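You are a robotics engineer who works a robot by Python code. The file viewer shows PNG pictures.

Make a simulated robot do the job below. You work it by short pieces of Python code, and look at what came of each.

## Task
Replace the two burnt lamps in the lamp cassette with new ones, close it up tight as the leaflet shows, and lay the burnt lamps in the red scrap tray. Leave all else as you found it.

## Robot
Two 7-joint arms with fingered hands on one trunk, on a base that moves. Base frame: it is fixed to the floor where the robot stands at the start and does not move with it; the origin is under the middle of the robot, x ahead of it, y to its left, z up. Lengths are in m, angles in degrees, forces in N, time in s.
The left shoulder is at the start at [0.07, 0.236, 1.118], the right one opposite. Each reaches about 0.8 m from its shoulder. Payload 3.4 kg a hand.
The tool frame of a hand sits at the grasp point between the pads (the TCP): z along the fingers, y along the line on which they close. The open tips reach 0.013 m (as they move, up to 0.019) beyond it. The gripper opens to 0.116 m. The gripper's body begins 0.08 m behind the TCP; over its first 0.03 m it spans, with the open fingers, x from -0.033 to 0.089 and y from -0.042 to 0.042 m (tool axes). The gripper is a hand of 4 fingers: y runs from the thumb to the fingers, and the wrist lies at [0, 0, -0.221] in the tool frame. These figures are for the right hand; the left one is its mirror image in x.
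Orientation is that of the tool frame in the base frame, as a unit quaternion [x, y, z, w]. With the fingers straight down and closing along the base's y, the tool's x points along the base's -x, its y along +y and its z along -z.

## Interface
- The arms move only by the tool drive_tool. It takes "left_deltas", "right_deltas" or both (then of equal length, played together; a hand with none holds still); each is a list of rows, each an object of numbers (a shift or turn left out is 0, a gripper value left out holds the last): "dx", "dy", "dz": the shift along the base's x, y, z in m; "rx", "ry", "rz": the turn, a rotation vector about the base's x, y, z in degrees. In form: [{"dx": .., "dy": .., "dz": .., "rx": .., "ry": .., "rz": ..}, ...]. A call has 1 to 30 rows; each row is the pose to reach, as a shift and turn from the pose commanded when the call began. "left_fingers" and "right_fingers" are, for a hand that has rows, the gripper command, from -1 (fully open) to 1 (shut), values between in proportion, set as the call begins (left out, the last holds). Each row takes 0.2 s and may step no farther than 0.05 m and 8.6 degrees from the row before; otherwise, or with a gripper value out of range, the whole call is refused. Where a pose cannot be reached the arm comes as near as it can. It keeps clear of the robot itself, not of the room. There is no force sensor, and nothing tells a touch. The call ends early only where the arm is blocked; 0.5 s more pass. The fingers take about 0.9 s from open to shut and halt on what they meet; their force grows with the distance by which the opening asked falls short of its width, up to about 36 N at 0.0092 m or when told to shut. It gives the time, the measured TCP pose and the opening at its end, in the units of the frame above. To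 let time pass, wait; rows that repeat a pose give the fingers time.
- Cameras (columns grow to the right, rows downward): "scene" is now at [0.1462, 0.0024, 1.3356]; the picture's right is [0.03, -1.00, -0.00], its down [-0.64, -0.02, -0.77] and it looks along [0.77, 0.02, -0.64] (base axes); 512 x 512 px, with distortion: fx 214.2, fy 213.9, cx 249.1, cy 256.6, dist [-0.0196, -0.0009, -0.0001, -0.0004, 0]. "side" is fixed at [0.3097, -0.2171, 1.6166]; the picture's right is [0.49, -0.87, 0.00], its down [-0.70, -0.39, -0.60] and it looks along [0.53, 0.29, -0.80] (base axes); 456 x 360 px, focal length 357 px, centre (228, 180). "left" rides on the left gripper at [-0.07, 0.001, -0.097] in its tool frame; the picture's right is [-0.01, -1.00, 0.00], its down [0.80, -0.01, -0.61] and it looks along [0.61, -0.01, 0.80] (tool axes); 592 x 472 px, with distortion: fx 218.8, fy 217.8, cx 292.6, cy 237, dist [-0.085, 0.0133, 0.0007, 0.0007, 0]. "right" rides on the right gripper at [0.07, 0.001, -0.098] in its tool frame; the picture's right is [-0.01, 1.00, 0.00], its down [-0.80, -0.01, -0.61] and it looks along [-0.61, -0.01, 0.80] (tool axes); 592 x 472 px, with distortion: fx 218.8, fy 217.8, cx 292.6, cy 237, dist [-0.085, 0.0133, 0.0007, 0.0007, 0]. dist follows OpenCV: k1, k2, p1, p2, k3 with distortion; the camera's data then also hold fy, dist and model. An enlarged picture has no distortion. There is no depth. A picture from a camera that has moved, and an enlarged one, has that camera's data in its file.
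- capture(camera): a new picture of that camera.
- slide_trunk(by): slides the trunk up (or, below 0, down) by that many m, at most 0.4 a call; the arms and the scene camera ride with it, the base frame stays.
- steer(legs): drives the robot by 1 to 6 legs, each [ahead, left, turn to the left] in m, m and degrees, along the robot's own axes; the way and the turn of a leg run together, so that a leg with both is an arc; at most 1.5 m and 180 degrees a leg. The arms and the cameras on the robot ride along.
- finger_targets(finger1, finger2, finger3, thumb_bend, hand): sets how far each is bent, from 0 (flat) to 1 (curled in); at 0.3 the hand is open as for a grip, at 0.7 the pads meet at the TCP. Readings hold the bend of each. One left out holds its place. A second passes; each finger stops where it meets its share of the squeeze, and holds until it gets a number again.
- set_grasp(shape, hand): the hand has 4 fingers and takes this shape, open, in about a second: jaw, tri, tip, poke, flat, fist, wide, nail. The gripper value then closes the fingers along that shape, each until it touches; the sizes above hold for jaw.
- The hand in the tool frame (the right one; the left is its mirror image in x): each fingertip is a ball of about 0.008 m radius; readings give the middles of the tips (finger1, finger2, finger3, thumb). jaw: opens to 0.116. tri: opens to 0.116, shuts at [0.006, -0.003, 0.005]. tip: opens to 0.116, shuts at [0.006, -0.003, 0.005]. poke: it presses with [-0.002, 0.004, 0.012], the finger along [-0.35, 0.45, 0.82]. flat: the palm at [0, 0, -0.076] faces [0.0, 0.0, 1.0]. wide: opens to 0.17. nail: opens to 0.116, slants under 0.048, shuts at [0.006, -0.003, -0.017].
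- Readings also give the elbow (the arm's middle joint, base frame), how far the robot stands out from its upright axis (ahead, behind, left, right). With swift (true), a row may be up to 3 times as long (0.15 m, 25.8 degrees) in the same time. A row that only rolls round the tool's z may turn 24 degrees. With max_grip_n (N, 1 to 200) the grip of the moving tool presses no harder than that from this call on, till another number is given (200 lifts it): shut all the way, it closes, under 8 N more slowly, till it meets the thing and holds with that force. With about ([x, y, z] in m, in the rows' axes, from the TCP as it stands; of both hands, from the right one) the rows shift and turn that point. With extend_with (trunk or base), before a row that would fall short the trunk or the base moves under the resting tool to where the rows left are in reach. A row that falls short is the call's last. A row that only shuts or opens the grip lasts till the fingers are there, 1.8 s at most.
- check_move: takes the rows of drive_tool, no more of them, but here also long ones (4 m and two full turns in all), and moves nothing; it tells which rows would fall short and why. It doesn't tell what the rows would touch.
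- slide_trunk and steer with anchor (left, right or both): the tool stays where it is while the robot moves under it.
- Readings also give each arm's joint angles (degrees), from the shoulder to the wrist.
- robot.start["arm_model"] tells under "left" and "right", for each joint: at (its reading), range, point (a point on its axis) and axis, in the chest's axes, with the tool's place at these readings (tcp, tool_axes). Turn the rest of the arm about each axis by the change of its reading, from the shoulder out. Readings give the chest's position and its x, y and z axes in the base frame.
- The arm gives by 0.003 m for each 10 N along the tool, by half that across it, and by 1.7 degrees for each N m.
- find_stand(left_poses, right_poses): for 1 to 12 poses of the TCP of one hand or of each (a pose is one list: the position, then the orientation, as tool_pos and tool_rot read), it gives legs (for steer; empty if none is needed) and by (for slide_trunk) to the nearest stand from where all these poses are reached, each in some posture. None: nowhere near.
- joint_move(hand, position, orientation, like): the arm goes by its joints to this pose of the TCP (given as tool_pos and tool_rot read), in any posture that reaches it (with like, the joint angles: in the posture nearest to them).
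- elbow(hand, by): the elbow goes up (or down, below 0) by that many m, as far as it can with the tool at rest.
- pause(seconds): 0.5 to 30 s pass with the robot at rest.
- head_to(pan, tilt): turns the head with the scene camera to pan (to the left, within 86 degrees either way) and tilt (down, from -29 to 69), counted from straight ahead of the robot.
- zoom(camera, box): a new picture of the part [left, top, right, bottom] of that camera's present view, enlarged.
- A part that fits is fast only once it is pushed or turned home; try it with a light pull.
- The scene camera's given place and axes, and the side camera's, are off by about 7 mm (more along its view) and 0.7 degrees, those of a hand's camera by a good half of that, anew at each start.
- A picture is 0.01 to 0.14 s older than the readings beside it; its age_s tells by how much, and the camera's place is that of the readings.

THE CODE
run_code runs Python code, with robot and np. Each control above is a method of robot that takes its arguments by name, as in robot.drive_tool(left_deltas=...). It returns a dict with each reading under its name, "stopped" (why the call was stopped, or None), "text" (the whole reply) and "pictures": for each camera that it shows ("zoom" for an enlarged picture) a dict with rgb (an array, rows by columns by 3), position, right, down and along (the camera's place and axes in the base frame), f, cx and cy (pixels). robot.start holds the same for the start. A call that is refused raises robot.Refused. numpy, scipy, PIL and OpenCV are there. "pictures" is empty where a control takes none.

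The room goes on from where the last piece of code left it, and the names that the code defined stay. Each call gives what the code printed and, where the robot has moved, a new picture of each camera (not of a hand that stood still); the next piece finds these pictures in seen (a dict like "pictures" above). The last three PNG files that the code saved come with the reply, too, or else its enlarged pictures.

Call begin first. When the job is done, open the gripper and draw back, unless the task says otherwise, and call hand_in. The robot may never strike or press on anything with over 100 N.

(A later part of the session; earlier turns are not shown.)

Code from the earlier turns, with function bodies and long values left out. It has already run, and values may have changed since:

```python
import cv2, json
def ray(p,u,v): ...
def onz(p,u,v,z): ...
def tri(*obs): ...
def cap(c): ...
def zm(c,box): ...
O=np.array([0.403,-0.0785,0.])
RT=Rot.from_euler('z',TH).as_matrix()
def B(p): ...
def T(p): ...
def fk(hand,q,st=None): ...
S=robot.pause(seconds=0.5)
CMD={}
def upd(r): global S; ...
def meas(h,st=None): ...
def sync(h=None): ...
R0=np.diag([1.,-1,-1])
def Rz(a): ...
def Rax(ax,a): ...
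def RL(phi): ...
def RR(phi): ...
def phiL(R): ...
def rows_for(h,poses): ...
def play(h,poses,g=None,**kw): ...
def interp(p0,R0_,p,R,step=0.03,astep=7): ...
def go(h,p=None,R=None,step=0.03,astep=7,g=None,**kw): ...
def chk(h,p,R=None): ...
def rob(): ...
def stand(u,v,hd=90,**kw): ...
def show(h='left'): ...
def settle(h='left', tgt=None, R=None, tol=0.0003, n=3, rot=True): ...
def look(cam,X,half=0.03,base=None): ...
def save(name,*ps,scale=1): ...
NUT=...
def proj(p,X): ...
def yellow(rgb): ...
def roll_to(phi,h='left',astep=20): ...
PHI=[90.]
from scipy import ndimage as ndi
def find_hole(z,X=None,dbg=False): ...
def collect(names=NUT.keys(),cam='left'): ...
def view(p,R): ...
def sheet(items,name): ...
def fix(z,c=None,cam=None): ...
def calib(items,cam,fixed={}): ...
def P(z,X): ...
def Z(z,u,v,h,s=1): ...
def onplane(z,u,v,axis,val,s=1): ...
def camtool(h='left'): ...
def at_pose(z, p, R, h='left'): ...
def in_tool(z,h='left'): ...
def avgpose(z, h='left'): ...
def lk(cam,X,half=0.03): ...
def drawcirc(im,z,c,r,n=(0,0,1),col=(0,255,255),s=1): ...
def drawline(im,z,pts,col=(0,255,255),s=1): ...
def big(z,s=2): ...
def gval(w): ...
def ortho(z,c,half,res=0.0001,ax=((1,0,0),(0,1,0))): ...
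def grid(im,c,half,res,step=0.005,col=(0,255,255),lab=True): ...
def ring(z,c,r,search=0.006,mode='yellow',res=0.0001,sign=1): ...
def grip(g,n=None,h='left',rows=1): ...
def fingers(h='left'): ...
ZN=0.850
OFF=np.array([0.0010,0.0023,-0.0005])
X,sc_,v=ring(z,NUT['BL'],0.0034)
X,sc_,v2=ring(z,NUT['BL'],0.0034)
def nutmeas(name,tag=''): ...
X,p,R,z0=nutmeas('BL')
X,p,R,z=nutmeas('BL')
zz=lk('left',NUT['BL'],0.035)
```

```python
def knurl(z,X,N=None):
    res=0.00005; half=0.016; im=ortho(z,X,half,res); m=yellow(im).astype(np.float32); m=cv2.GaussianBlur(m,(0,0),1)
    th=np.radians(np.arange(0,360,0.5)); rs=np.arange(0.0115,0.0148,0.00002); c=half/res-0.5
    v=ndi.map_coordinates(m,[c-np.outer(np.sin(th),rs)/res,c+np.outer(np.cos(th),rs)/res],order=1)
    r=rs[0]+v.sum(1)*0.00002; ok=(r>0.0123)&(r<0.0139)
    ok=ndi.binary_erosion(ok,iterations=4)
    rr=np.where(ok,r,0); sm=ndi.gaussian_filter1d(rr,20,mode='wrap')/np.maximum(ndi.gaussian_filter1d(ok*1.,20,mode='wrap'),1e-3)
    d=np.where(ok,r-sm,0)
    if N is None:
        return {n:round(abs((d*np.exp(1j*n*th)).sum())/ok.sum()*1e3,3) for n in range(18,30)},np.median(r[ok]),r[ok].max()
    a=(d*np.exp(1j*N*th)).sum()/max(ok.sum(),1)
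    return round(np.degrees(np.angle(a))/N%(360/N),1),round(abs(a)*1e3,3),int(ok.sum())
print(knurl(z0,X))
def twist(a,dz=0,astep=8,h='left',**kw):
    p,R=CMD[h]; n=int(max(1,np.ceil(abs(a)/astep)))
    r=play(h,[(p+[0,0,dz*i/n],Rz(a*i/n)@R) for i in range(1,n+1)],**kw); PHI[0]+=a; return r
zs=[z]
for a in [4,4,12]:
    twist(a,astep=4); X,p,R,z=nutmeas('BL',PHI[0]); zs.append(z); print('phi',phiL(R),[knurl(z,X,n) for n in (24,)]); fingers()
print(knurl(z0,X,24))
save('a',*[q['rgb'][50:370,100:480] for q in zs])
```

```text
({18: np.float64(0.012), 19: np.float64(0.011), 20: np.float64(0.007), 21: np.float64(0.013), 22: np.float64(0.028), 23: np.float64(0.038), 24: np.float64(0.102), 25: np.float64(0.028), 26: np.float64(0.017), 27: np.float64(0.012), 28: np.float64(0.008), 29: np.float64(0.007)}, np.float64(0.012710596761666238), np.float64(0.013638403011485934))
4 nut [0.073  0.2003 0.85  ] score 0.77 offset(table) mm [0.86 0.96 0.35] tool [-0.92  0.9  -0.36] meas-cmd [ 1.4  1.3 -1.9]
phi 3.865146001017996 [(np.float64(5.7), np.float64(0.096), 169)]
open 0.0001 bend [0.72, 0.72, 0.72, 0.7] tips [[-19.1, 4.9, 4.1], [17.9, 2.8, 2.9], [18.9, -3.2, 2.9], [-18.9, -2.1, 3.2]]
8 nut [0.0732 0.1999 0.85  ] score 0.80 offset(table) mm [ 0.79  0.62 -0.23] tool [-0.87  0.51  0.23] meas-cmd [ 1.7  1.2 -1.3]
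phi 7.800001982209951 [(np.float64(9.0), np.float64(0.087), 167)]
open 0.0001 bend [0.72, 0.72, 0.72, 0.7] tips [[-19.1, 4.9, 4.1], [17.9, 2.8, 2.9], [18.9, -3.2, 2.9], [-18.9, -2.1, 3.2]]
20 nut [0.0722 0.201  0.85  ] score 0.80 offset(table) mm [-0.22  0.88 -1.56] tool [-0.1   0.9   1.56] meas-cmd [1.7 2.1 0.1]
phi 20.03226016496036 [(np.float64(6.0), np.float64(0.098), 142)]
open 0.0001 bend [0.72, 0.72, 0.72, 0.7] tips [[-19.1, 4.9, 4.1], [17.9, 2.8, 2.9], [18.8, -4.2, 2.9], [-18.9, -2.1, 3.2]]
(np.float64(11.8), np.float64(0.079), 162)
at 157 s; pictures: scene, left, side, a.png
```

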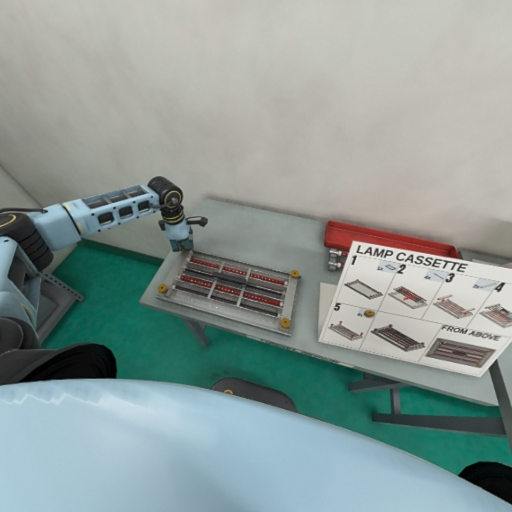

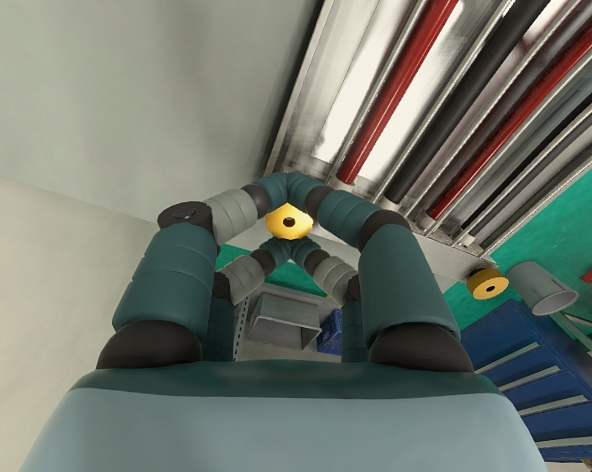

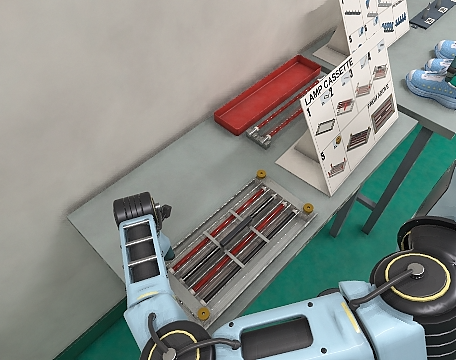

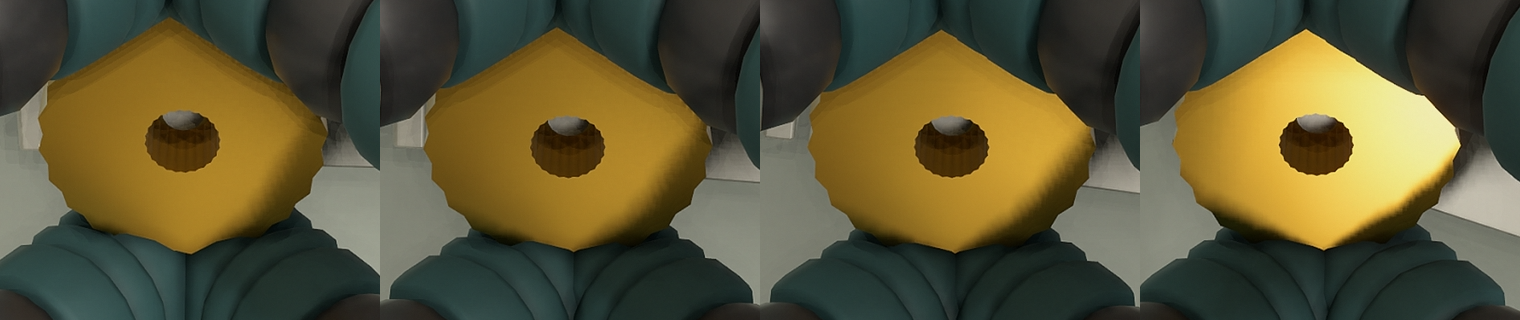

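```python
zs=[]
for a in [95,95,90]:
    twist(a,astep=12); X,p,R,z=nutmeas('BL',PHI[0]); zs.append(z); print('phi',phiL(R),knurl(z,X,24)); fingers()
show()
save('a',*[q['rgb'][50:370,100:480] for q in zs])
z2=look('scene',NUT['BL'],0.04); save('b',z2,scale=2)
```

```text
115 nut [0.0719 0.2003 0.85  ] score 0.71 offset(table) mm [-0.04  0.08 -1.6 ] tool [-0.09  0.01  1.6 ] meas-cmd [1.2 2.2 0.1]
phi 115.25581912759422 (np.float64(12.2), np.float64(0.095), 176)
open 0.0001 bend [0.72, 0.73, 0.72, 0.7] tips [[-19.1, 4.9, 4.1], [17.9, 2.8, 2.9], [18.8, -4.2, 2.9], [-18.9, -2.1, 3.2]]
210 nut [0.0728 0.1998 0.85  ] score 0.75 offset(table) mm [ 0.55  0.07 -2.39] tool [0.51 0.21 2.39] meas-cmd [1.5 1.7 0.9]
phi -149.66406805056207 (np.float64(2.1), np.float64(0.094), 112)
open 0.0001 bend [0.72, 0.73, 0.72, 0.7] tips [[-19.1, 4.9, 4.1], [18.9, 2.3, 2.4], [19.4, -3.7, 4.7], [-18.9, -2.1, 3.2]]
300 nut [0.0722 0.2006 0.85  ] score 0.74 offset(table) mm [ 0.4   0.54 -2.02] tool [0.28 0.63 2.02] meas-cmd [1.1 2.  0.5]
phi -59.94478153011506 (np.float64(2.4), np.float64(0.094), 162)
open 0.0001 bend [0.71, 0.73, 0.72, 0.7] tips [[-19.1, 4.9, 4.1], [18.9, 2.3, 2.4], [19.4, -3.7, 4.7], [-18.9, -1.3, 3.0]]
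left pos [0.0722 0.1995 0.8522] err mm [1.4622 1.4601 0.7   ] rot err [-0.32  0.13  0.  ] phi -60.0 open 0.0001 q [50.8, 55.3, -62.3, 85.3, -110.7, 82.8, 145.3] elbow [-0.0303 -0.0794  1.1237] t 163.5
at 164 s; pictures: scene, left, side, a.png, b.png
```

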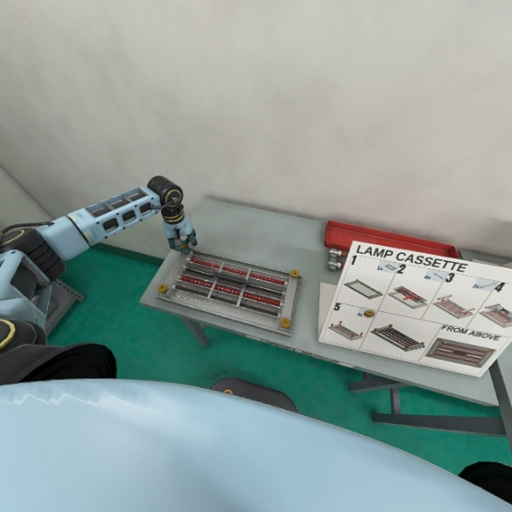

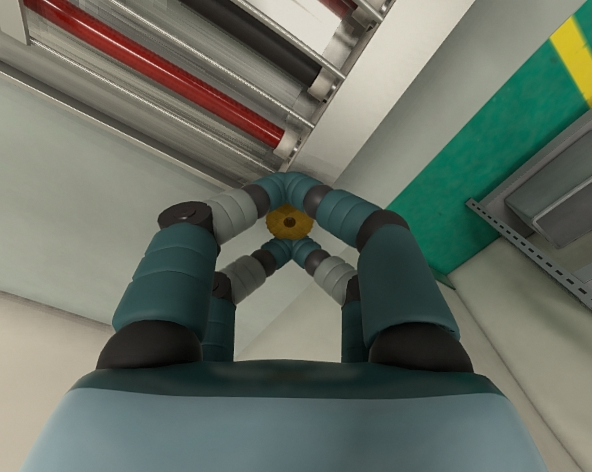

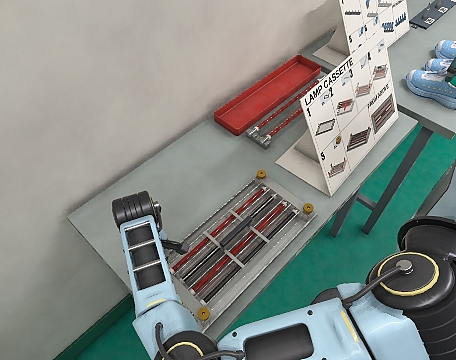

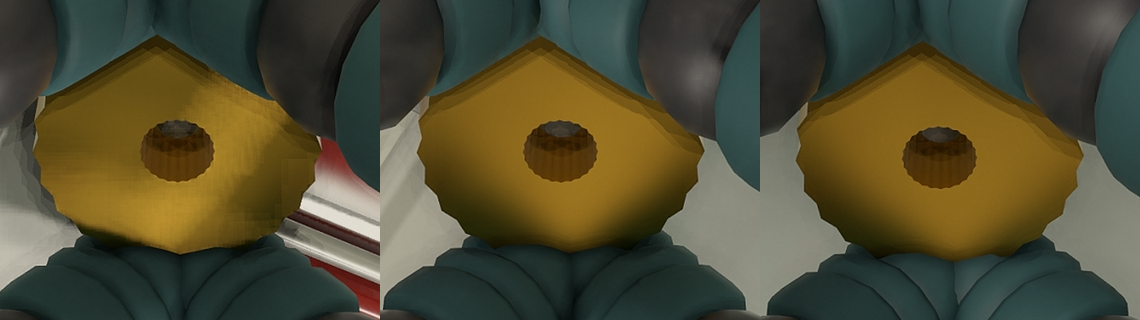

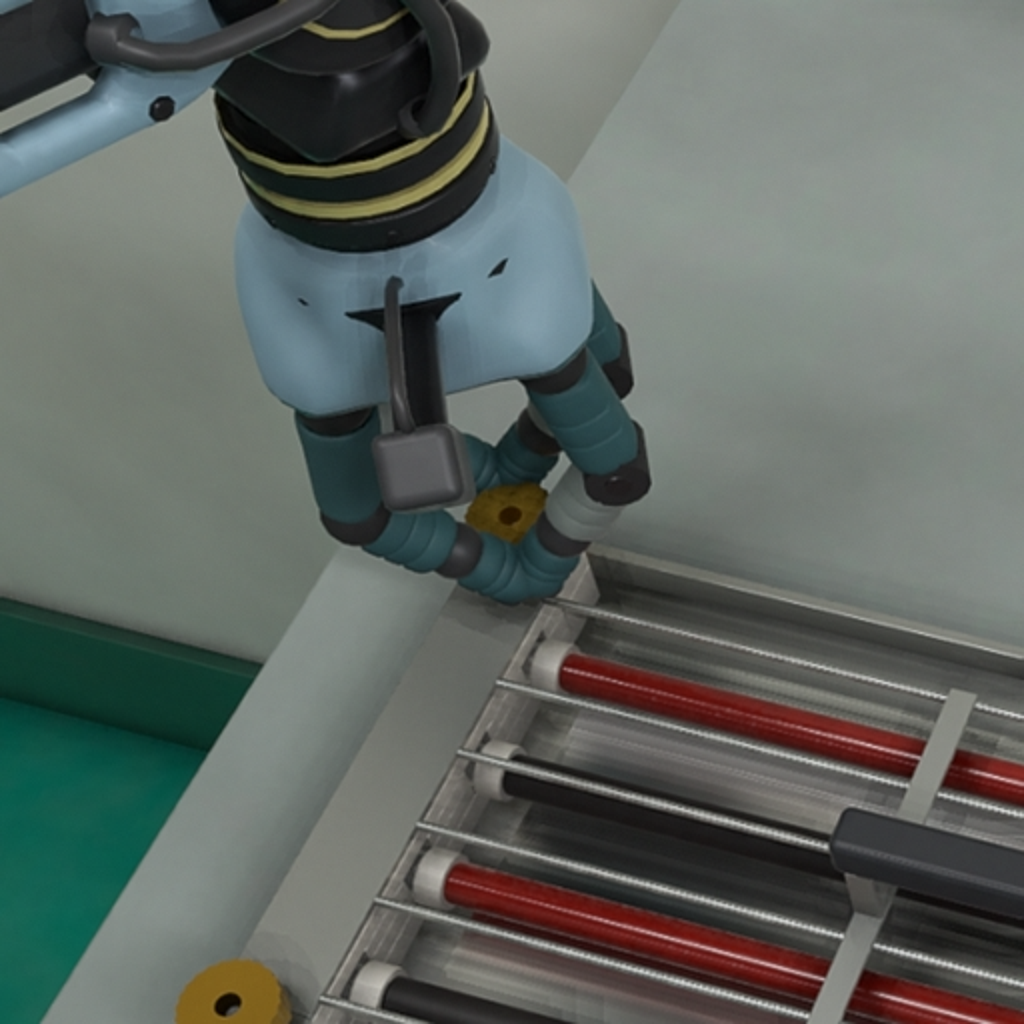

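```python
def nut_obs(name):
    z=lk('left',NUT[name],0.02); X,sc_,v=ring(z,NUT[name],0.0034); uv=proj(z,B(X))[0]
    return (z,uv[0],uv[1]),sc_
def nut3d(name,phis,wait=0.4):
    obs=[];offs=[]
    for phi in phis:
        if abs(phi-PHI[0])>0.1: twist(phi-PHI[0],astep=22)
        upd(robot.pause(seconds=0.5)); o,sc_=nut_obs(name)
        if sc_>0.4: obs.append(o)
        offs.append(o[0]['pose'][0]-CMD['left'][0])
    X,e=tri(*obs); X=T(X); off=np.mean(offs,0)
    print(name,'3d',X,'res',(e*1000).round(1),'meas-cmd',(off*1000).round(1),'nut-tcp',((X-CMD['left'][0]-off)*1000).round(1))
    return X,off
grip(gval(0.035)); fingers()
X,off=nut3d('BL',[300,180,120,0]); show()
```

```text
open 0.0354 bend [0.57, 0.58, 0.58, 0.58] tips [[-18.9, 26.1, 5.5], [19.4, 25.9, 4.4], [18.9, -26.6, 3.8], [-18.6, -26.9, 5.7]]
BL 3d [0.0725 0.1998 0.8506] res [0.8 0.4 0.8 0.8] meas-cmd [ 1.1  1.3 -0.1] nut-tcp [ 0.6  0.4 -0.7]
left pos [0.0709 0.1982 0.8507] err mm [ 0.1563  0.1698 -0.8   ] rot err [-0.02  0.11  0.13] phi 0.1 open 0.0351 q [62.4, 57.9, -78.9, 85.8, -103.8, 76.6, -152.6] elbow [-0.0388 -0.0761  1.1511] t 171.9
at 172 s; pictures: scene, left, side, 288_zoom.png, 292_zoom.png, 296_zoom.png
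```

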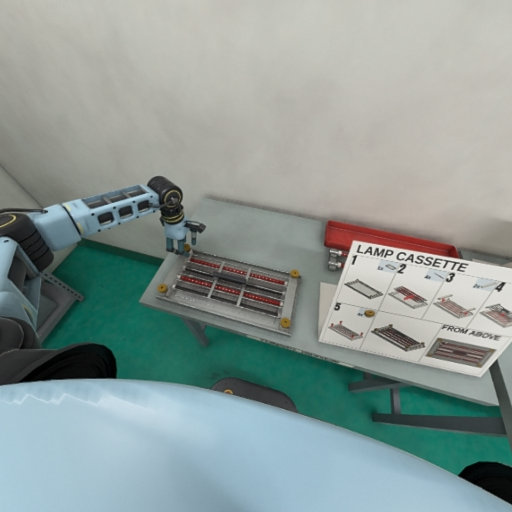

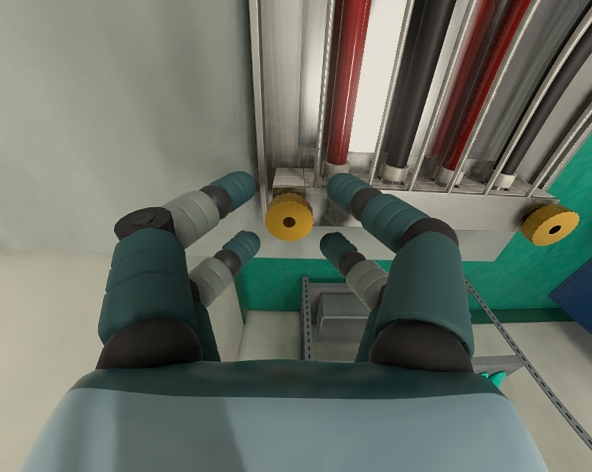

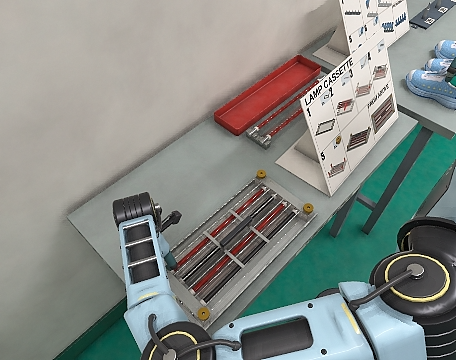

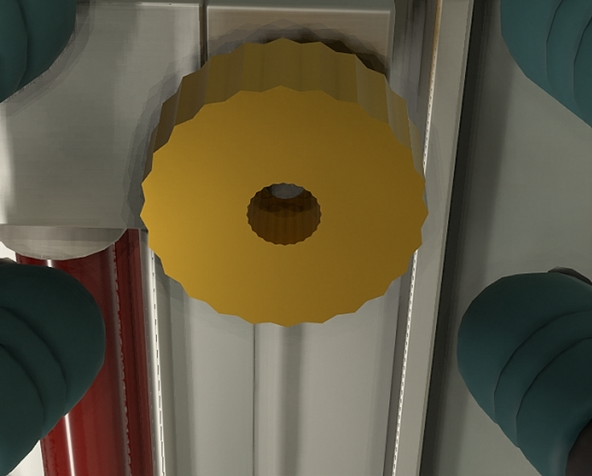

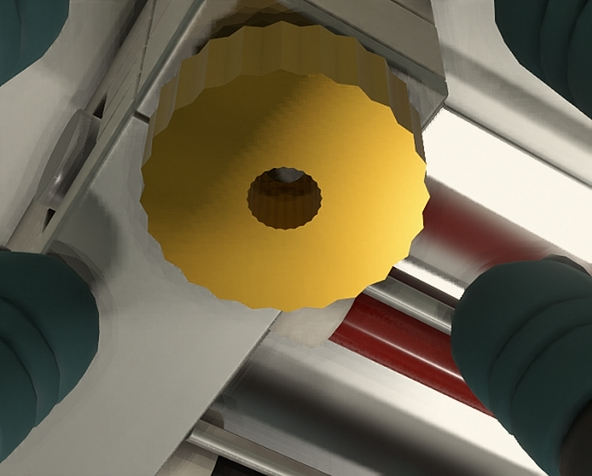

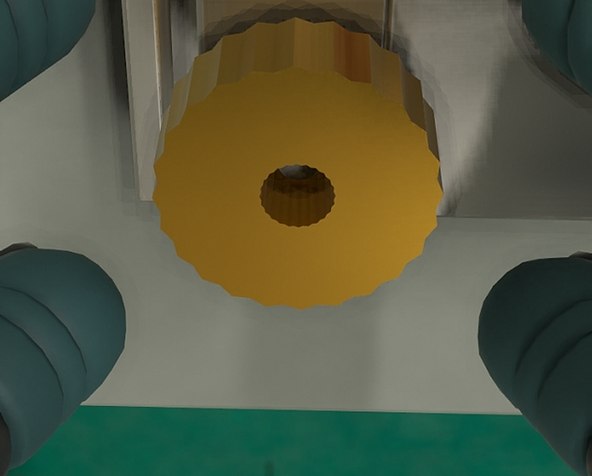

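```python
import time; t0=time.time()
def inhand(zguess=0.0):
    # nut's top-hole centre in the tool frame, on the plane z=zguess
    p,R=meas('left'); z=look('left',p+R@[0,0,0.0],0.02); zt=at_pose(z,np.zeros(3),R0)   # tool placed at origin, pointing down
    X,sc_,v=ring(zt,np.array([0,0,-zguess]),0.0034)
    return R0.T@X*1000,sc_,z
twist(-8,astep=22)
go('left',CMD['left'][0]+[0.0005,0.0004,0.0005])
grip(1,20); twist(312,dz=0.0009,astep=22); a=inhand(); fingers()
go('left',CMD['left'][0]+[0,0,0.003]); b=inhand(); show()
print(a[:2],b[:2]); sb=look('scene',NUT['BL'],0.04)
go('left',CMD['left'][0]+[0,0,-0.003]); c_=inhand(); print(c_[:2])
save('a',a[2],b[2],c_[2]); print(time.time()-t0,S['time_s'])
```

```text
open 0.0 bend [0.71, 0.72, 0.71, 0.7] tips [[-19.4, 6.2, 5.2], [18.8, 4.1, 3.5], [19.3, -5.4, 4.1], [-18.5, -4.4, 4.0]]
left pos [0.0738 0.2008 0.8536] err mm [ 2.5837  2.3331 -2.3   ] rot err [-0.18  0.19  0.1 ] phi -55.9 open 0.0 q [52.4, 56.0, -64.0, 86.2, -109.8, 82.7, 150.0] elbow [-0.0332 -0.0804  1.1263] t 179.7
(array([-0.05, -0.25,  0.  ]), 0.6944727301597595) (array([-1.75,  0.25,  0.  ]), 0.6337045431137085)
(array([-1.75,  0.25,  0.  ]), 0.6367086172103882)
29.15398931503296 180.2
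at 180 s; pictures: scene, left, side, a.png
```

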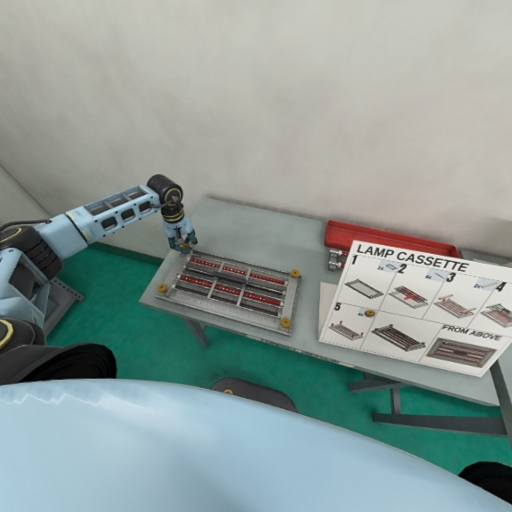

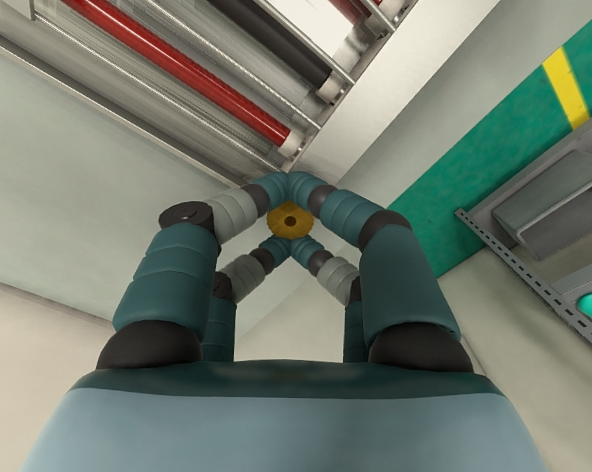

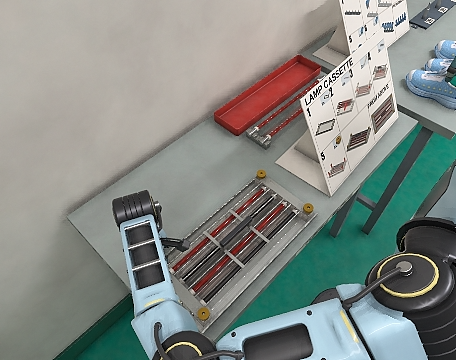

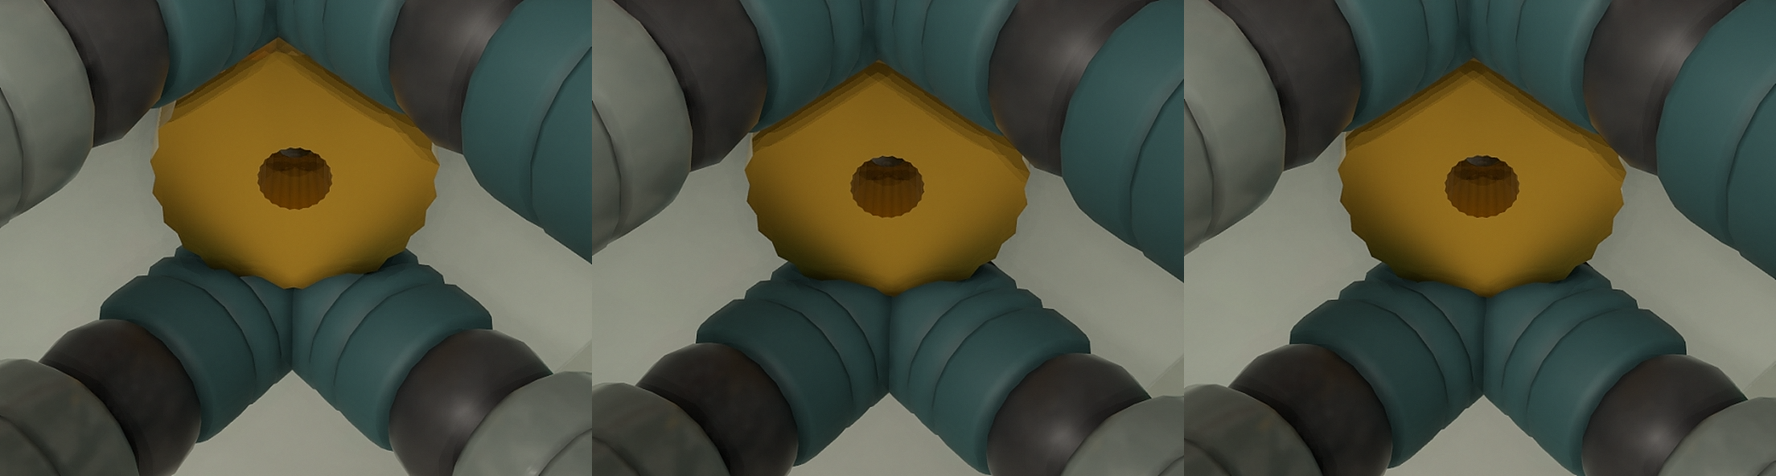

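```python
LO,HI=-8,304
def stroke_off(name,test=True):
    # begins with the hand at HI, still gripping
    grip(gval(0.035))
    X,off=nut3d(name,[HI,HI-180,LO]); NUT[name]=np.array([0.5*(NUT[name][0]+X[0]),0.5*(NUT[name][1]+X[1]),X[2]])
    tgt=NUT[name]+[0,0,0.0003]-off
    play('left',[(tgt,CMD['left'][1])]*2)
    grip(1,20); twist(HI-LO,dz=0.0009,astep=22)
    if test: return pulltest()
def pulltest(d=0.003):
    upd(robot.pause(seconds=0.5)); a=inhand(); p0=CMD['left'][0]
    play('left',[(p0+[0,0,d],CMD['left'][1])]*3); b=inhand()
    slip=(a[0][0]-b[0][0])/0.72
    print('   pull test: in hand',a[0][:2].round(2),'->',b[0][:2].round(2),'slip %.1f mm'%slip,'scores %.2f %.2f'%(a[1],b[1]))
    global LASTZ; LASTZ=(a[2],b[2])
    if slip>0.7: play('left',[(p0,CMD['left'][1])]*2)
    return slip
NUT['BL'][2]=0.8515
for i in range(3):
    s=stroke_off('BL')
    if s<=0.7: break
save('a',*LASTZ); show()
```

```text
BL 3d [0.072  0.1999 0.851 ] res [0.4 0.2 0.4] meas-cmd [ 1.   1.2 -0.4] nut-tcp [-0.3  0.2 -1.5]
   pull test: in hand [0.25 0.55] -> [-0.95  0.95] slip 1.7 mm scores 0.66 0.64
BL 3d [0.0721 0.1997 0.8523] res [0.1 0.2 0.2] meas-cmd [ 0.8  1.6 -0.7] nut-tcp [ 0.3 -0.6  0.4]
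   pull test: in hand [-1.15  0.35] -> [-2.55  0.25] slip 1.9 mm scores 0.59 0.51
BL 3d [0.0726 0.2    0.8531] res [0.  0.3 0.3] meas-cmd [2.5 1.9 0.6] nut-tcp [-1.1 -0.2 -1.7]
   pull test: in hand [-0.05  0.15] -> [-0.35  0.05] slip 0.4 mm scores 0.62 0.60
left pos [0.0721 0.1989 0.8581] err mm [2.197  0.8157 1.4552] rot err [0.04 0.11 0.1 ] phi -55.9 open 0.0002 q [51.9, 56.2, -63.2, 86.5, -109.9, 82.9, 149.8] elbow [-0.0319 -0.0837  1.1253] t 226.3
at 226 s; pictures: scene, left, side, a.png
```

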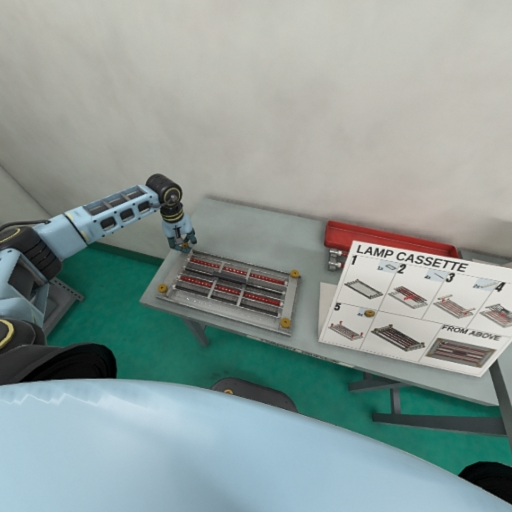

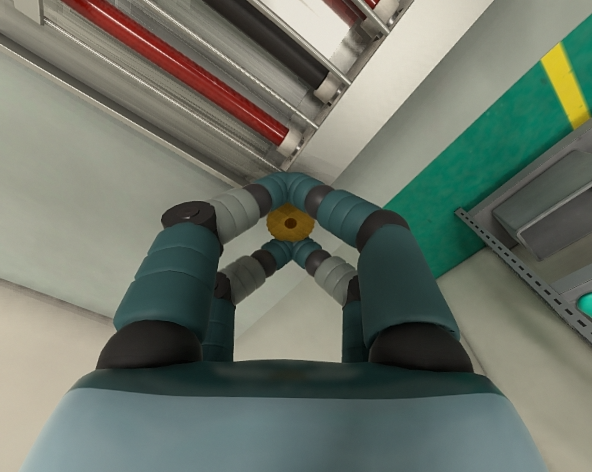

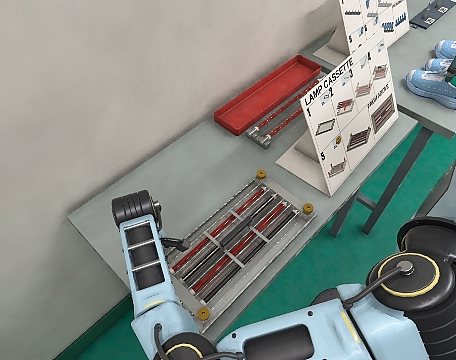

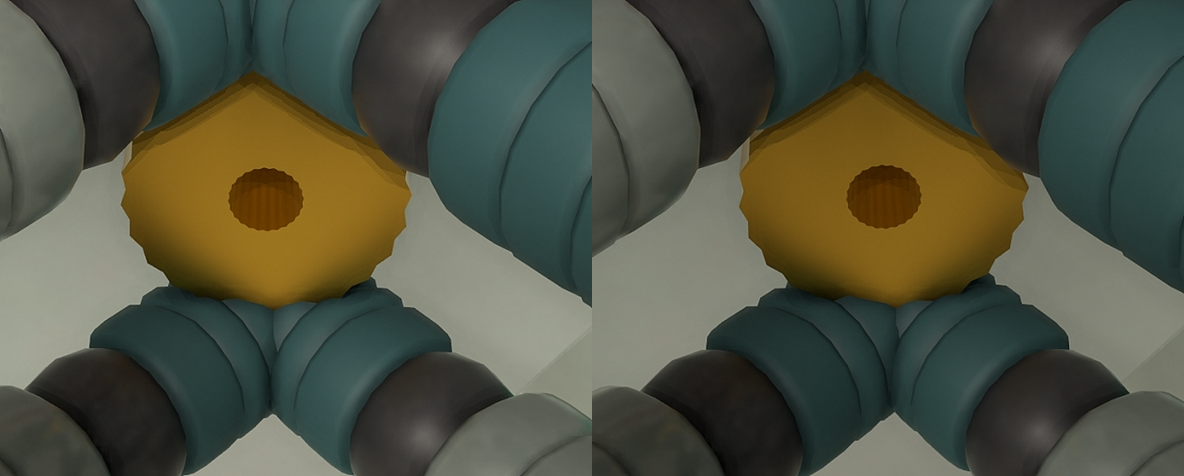

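```python
s1=look('scene',[0.072,0.17,0.84],0.04); a=inhand(); l1=cap('left')
play('left',[(CMD['left'][0]+[0,0,0.003],CMD['left'][1])]*3); upd(robot.pause(seconds=0.5)); show()
s2=look('scene',[0.072,0.17,0.84],0.04); b=inhand(); l2=cap('left'); print(a[:2],b[:2])
save('a',s1,s2); save('b',l1,l2)
```

```text
left pos [0.0713 0.2003 0.8593] err mm [ 1.389   2.2535 -0.3448] rot err [0.04 0.11 0.1 ] phi -55.9 open 0.0002 q [52.1, 56.3, -63.0, 86.5, -109.8, 83.3, 149.7] elbow [-0.0343 -0.0836  1.1313] t 228.0
(array([-0.35,  0.05,  0.  ]), 0.5998238921165466) (array([-2.65,  1.45,  0.  ]), 0.18922670185565948)
at 228 s; pictures: scene, left, side, a.png, b.png
```

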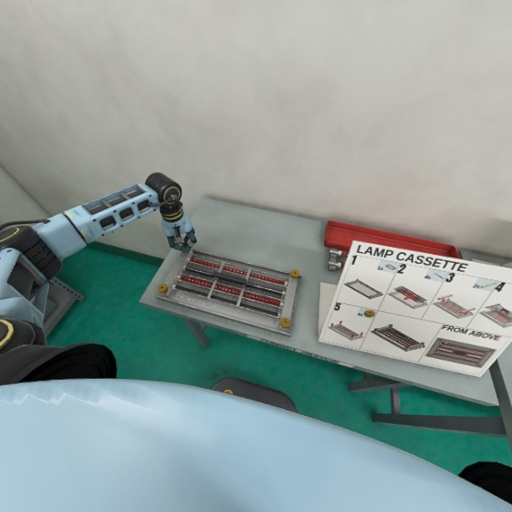

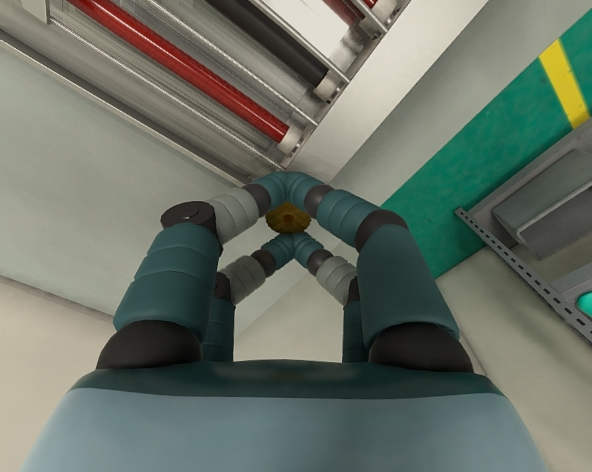

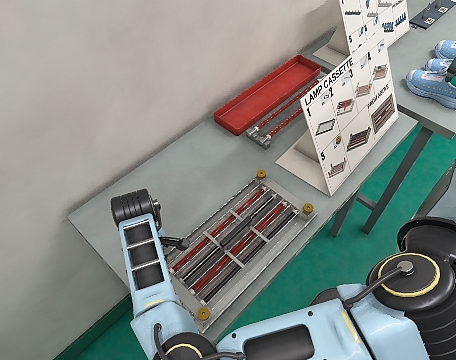

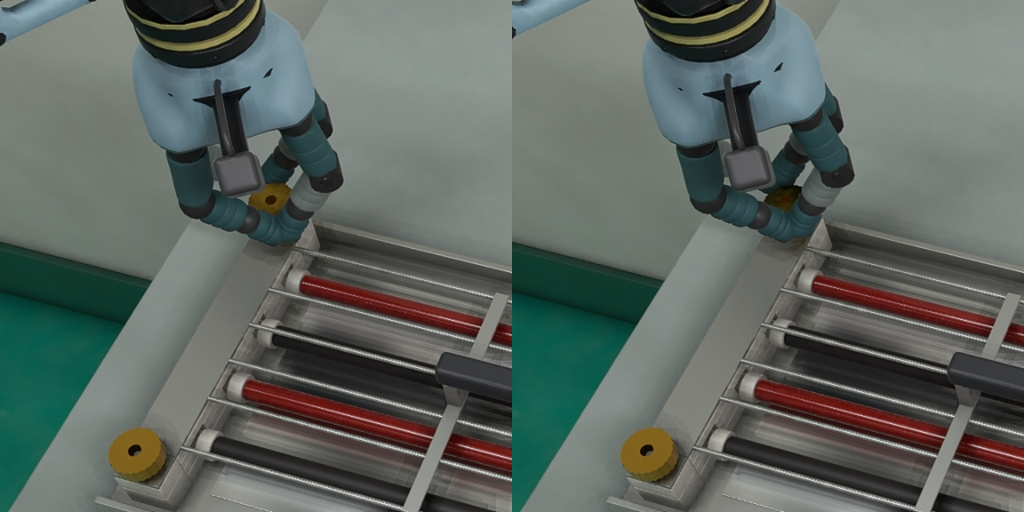

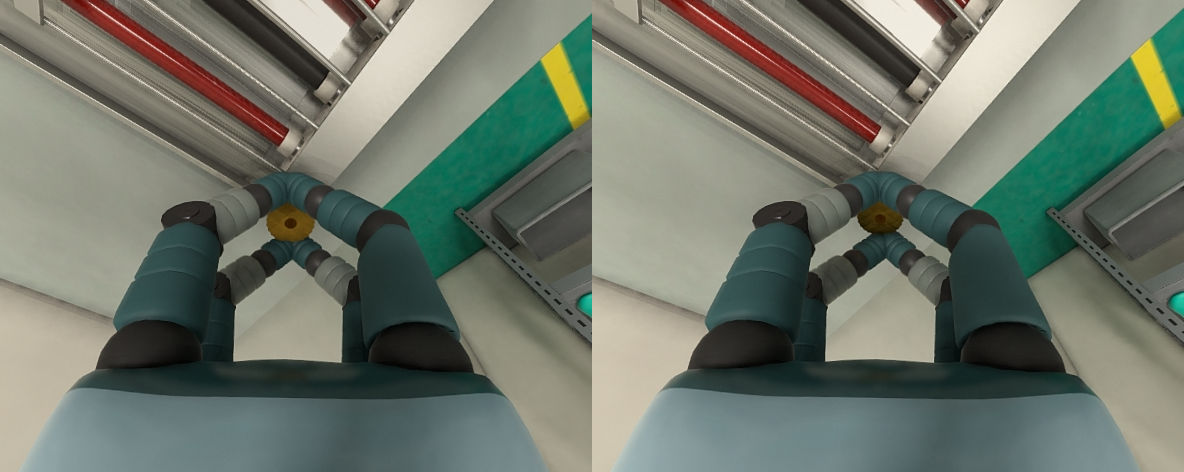

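```python
def pulltest(d=0.003):
    global LASTZ
    upd(robot.pause(seconds=0.5)); a=inhand(); p0=CMD['left'][0]; out=[]
    for k in (1,2):
        play('left',[(p0+[0,0,d*k],CMD['left'][1])]*3); b=inhand()
        slip=(a[0][0]-b[0][0])/0.72; out.append(round(slip,1)); LASTZ=(a[2],b[2])
        if slip>1.0 or b[1]<0.3: 
            print('   engaged; in hand',a[0][:2].round(2),'slip',out,'scores %.2f %.2f'%(a[1],b[1]))
            grip(gval(0.035)); play('left',[(p0,CMD['left'][1])]*2); return False
    print('   FREE; in hand',a[0][:2].round(2),b[0][:2].round(2),'slip',out); return True
def stroke_off(name,test=True):
    if S['left_opening']<0.02: grip(gval(0.035))
    X,off=nut3d(name,[HI,HI-180,LO]); NUT[name]=np.array([0.5*(NUT[name][0]+X[0]),0.5*(NUT[name][1]+X[1]),X[2]])
    tgt=NUT[name]+[0,0,0.0]-off
    play('left',[(tgt,CMD['left'][1])]*2)
    grip(1,20); twist(HI-LO,dz=0.0009,astep=22)
    return pulltest() if test else False
grip(gval(0.035)); go('left',CMD['left'][0]-[0,0,0.006]); NUT['BL'][2]=0.854
for i in range(4):
    if stroke_off('BL'): break
save('a',*LASTZ); show()
```

```text
BL 3d [0.0725 0.2002 0.8535] res [0.2 0.5 0.7] meas-cmd [ 1.5  1.8 -0.2] nut-tcp [1.1 0.3 0. ]
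   FREE; in hand [-0.75 -0.15] [-1.15  0.15] slip [np.float64(0.4), np.float64(0.6)]
left pos [0.0726 0.2003 0.8605] err mm [ 1.7394  2.0105 -0.0883] rot err [-0.14  0.29 -0.06] phi -56.1 open 0.0002 q [52.5, 56.1, -63.6, 86.5, -109.7, 83.3, 149.9] elbow [-0.0355 -0.0809  1.1272] t 244.9
at 245 s; pictures: scene, side, a.png
```

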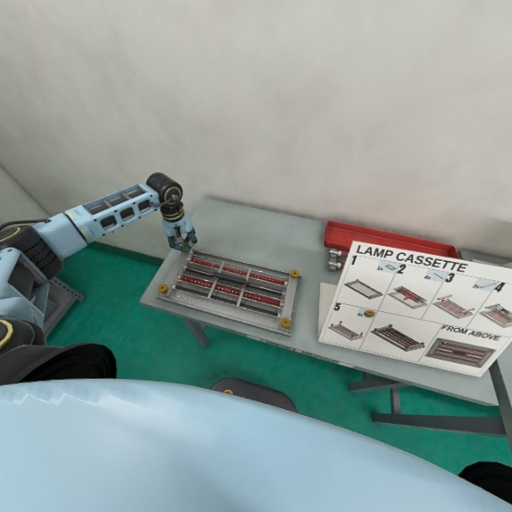

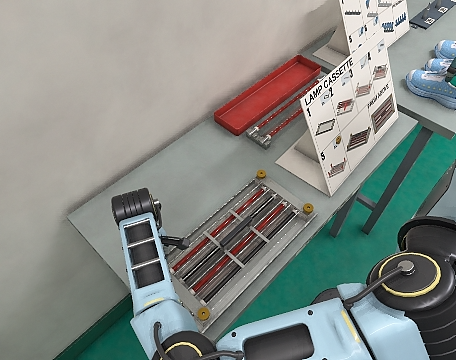

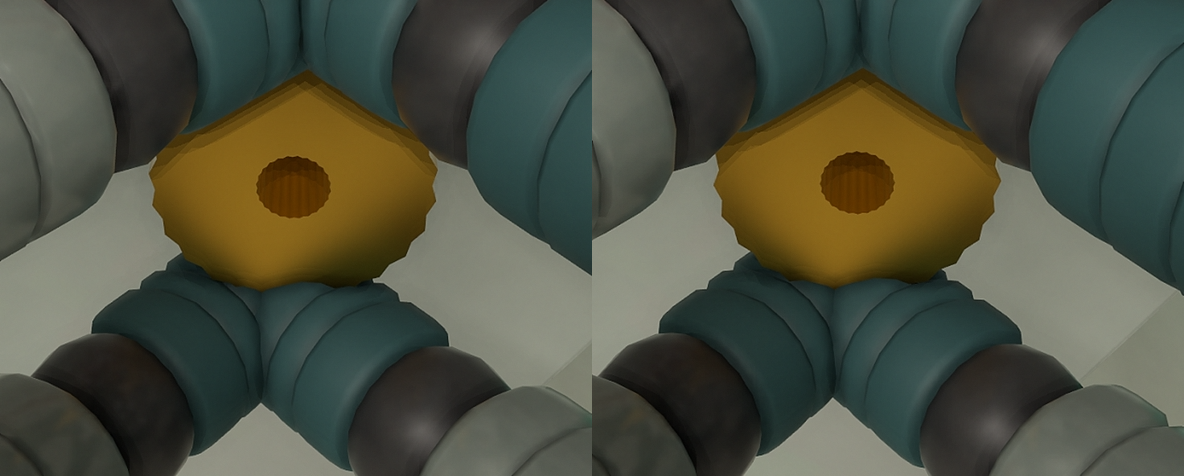

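```python
s3=look('scene',[0.072,0.17,0.84],0.04)
play('left',[(CMD['left'][0]+[0,0,0.004],CMD['left'][1])]*3); b=inhand(); print(b[:2]); fingers()
s4=look('scene',[0.072,0.17,0.84],0.04)
save('a',s2,s3,s4); save('b',b[2],look('side',[0.072,0.2,0.85],0.05))
```

```text
(array([-1.15,  0.15,  0.  ]), 0.5925650000572205)
open 0.0002 bend [0.72, 0.71, 0.73, 0.7] tips [[-18.1, 2.6, 2.8], [19.3, 4.7, 4.6], [19.5, -1.9, 3.3], [-19.2, -4.2, 3.7]]
at 246 s; pictures: scene, left, side, a.png, b.png
```

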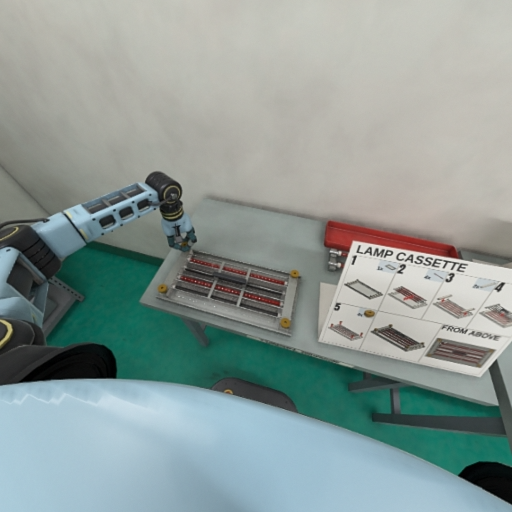

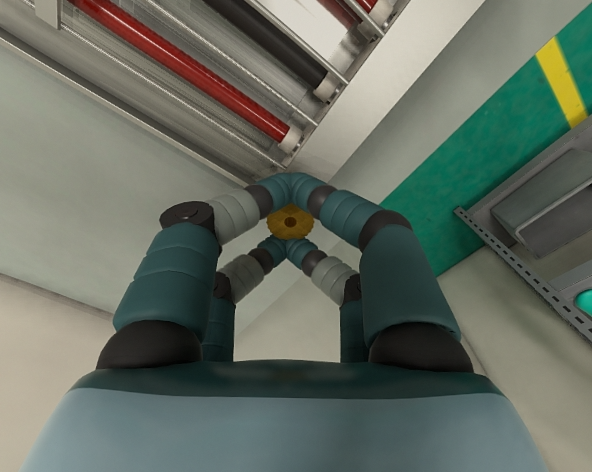

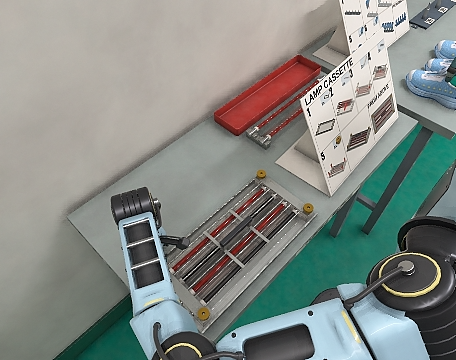

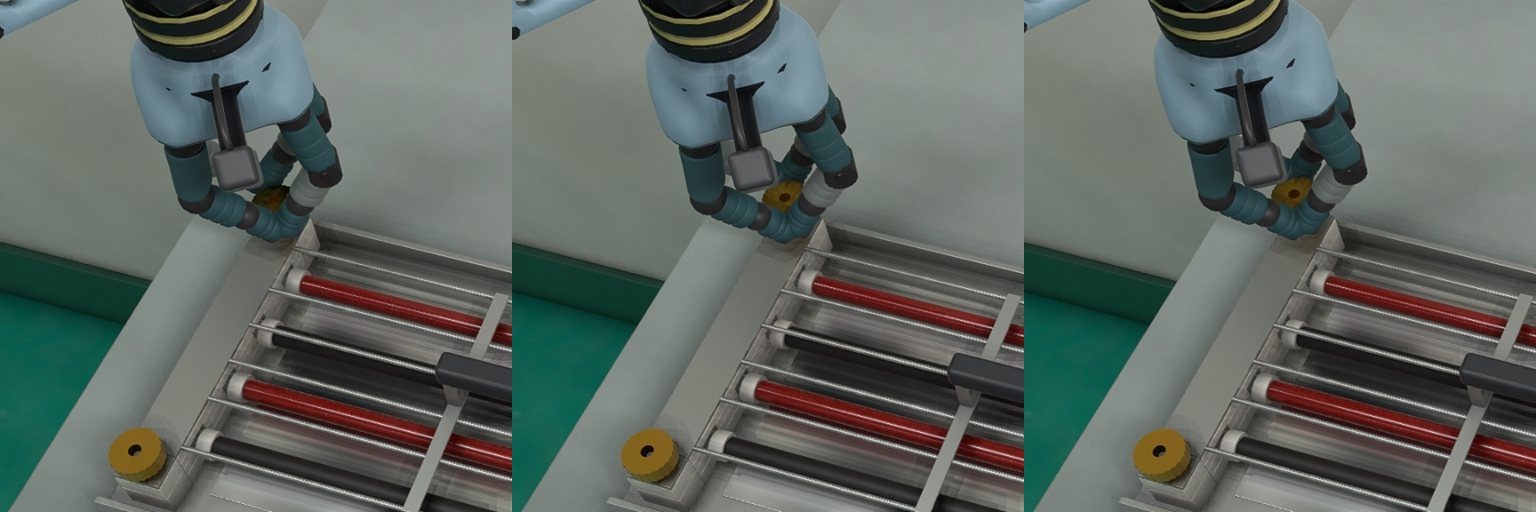

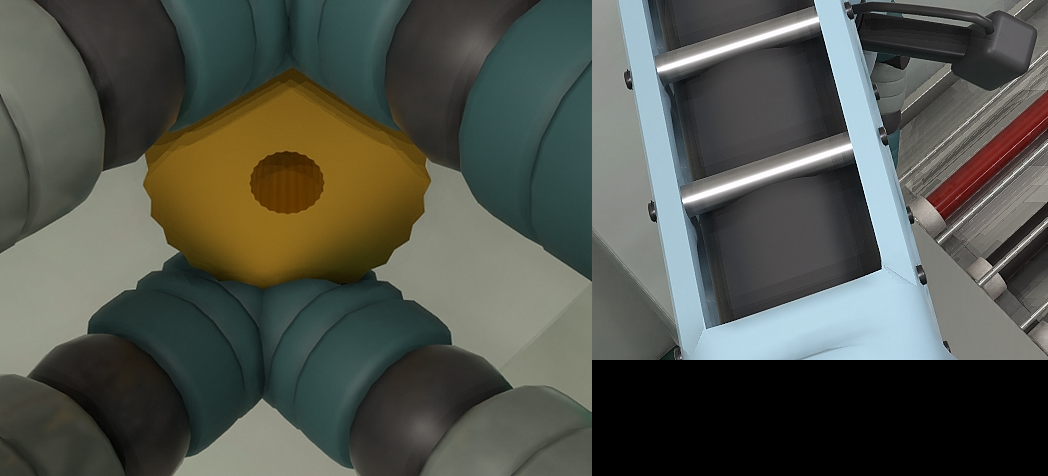

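```python
STUD={'BL':NUT['BL'].copy()}
PARK=dict(BL=np.array([0.04,0.275]),FL=np.array([0.09,0.275]),FR=np.array([0.14,0.275]),BR=np.array([0.19,0.275]))
ZT=0.801
go('left',CMD['left'][0]+[0,0,0.03],step=0.01)
twist(270-PHI[0],astep=15)
go('left',[*PARK['BL'],0.885],step=0.02); go('left',[*PARK['BL'],0.828],step=0.015); upd(robot.pause(seconds=0.5)); show(); b=inhand(); print(b[:2])
off=b[2]; off=avgpose(b[2])[0]-CMD['left'][0]; print(off)
for zz in [0.821,0.818,0.816]:
    play('left',[(np.array([*PARK['BL'],zz])-[0,0,off[2]],CMD['left'][1])]*3); b=inhand(); print(zz,avgpose(b[2])[0],b[:2])
save('a',b[2],look('scene',[*PARK['BL'],0.81],0.04))
```

```text
left pos [0.0412 0.275  0.827 ] err mm [ 1.1905  0.0164 -1.    ] rot err [-0.16 -0.02  0.19] phi -89.8 open 0.0002 q [59.9, 38.6, -65.6, 50.1, -110.6, 78.9, 97.9] elbow [ 0.0253 -0.0235  1.1199] t 251.7
(array([-1.35,  0.25,  0.  ]), 0.6909537315368652)
[ 0.0017  0.0004 -0.0005]
0.821 [0.0423 0.2762 0.8214] (array([-1.35,  0.25,  0.  ]), 0.6937060356140137)
0.818 [0.0419 0.2765 0.8178] (array([-1.35,  0.25,  0.  ]), 0.6999739408493042)
0.816 [0.0407 0.2765 0.8153] (array([-1.05,  0.15,  0.  ]), 0.7067879438400269)
at 254 s; pictures: scene, left, side, a.png
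```

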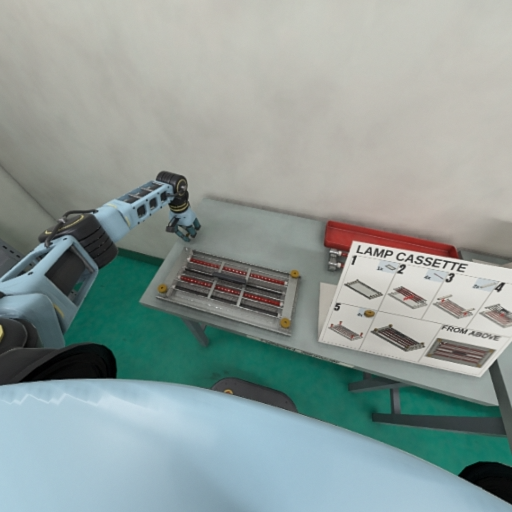

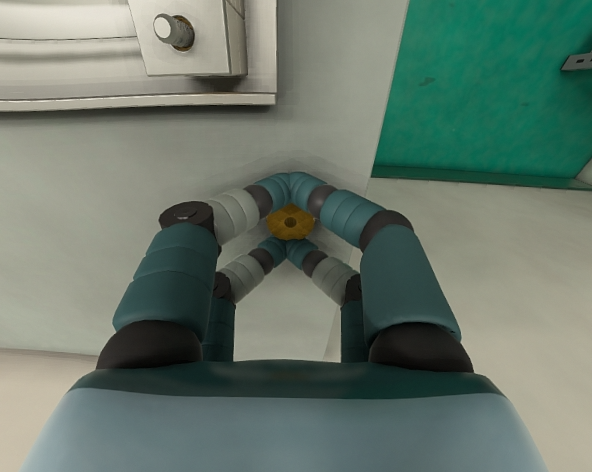

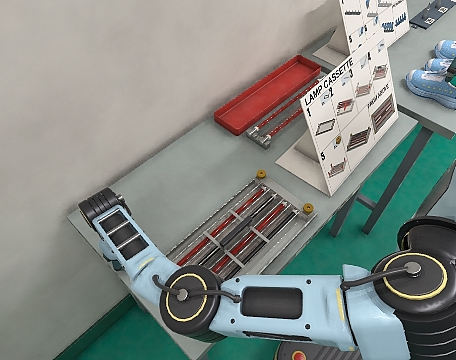

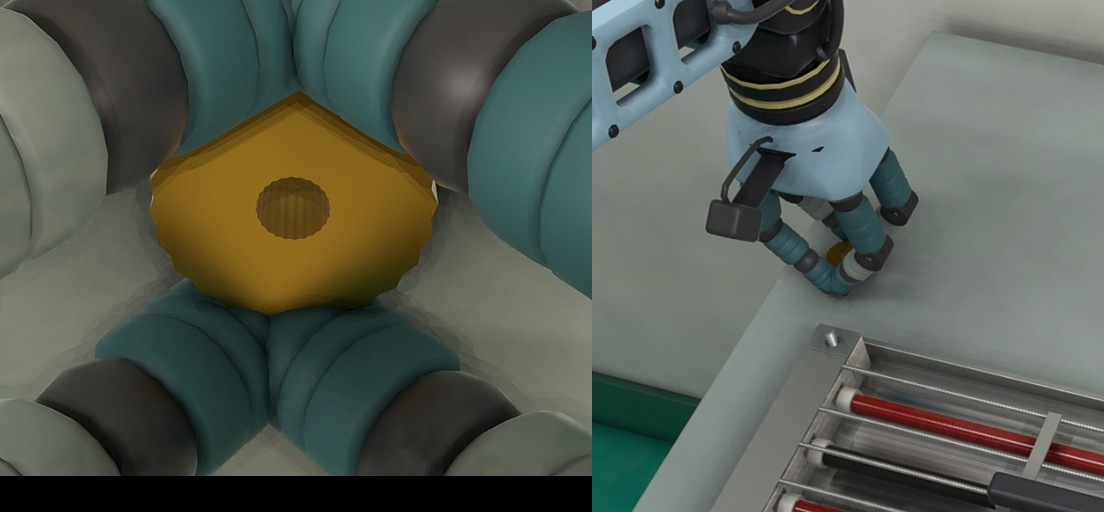

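```python
grip(gval(0.03)); fingers()
go('left',CMD['left'][0]+[0,0,0.025],step=0.01)
NUT['pBL']=np.array([0.0412,0.276,0.816])
zs=lk('left',[0.072,0.2,0.84],0.02)
X,off=nut3d('pBL',[270,180,90]); NUT['pBL']=X
go('left',[0.072,0.24,0.875],RL(90)); upd(robot.pause(seconds=0.5)); zs2=lk('left',[0.072,0.2,0.84],0.02)
save('a',zs,zs2,scale=1.5)
```

```text
open 0.0212 bend [0.74, 0.73, 0.72, 0.63] tips [[-18.9, 3.7, -2.0], [18.9, 4.7, -0.7], [18.8, -7.0, -1.7], [-19.3, -11.8, 0.1]]
pBL 3d [0.0371 0.2756 0.8148] res [0.8 0.5 0.3] meas-cmd [ 1.4  2.6 -0.4] nut-tcp [ -4.4  -2.  -26.2]
at 263 s; pictures: scene, left, side, a.png
```

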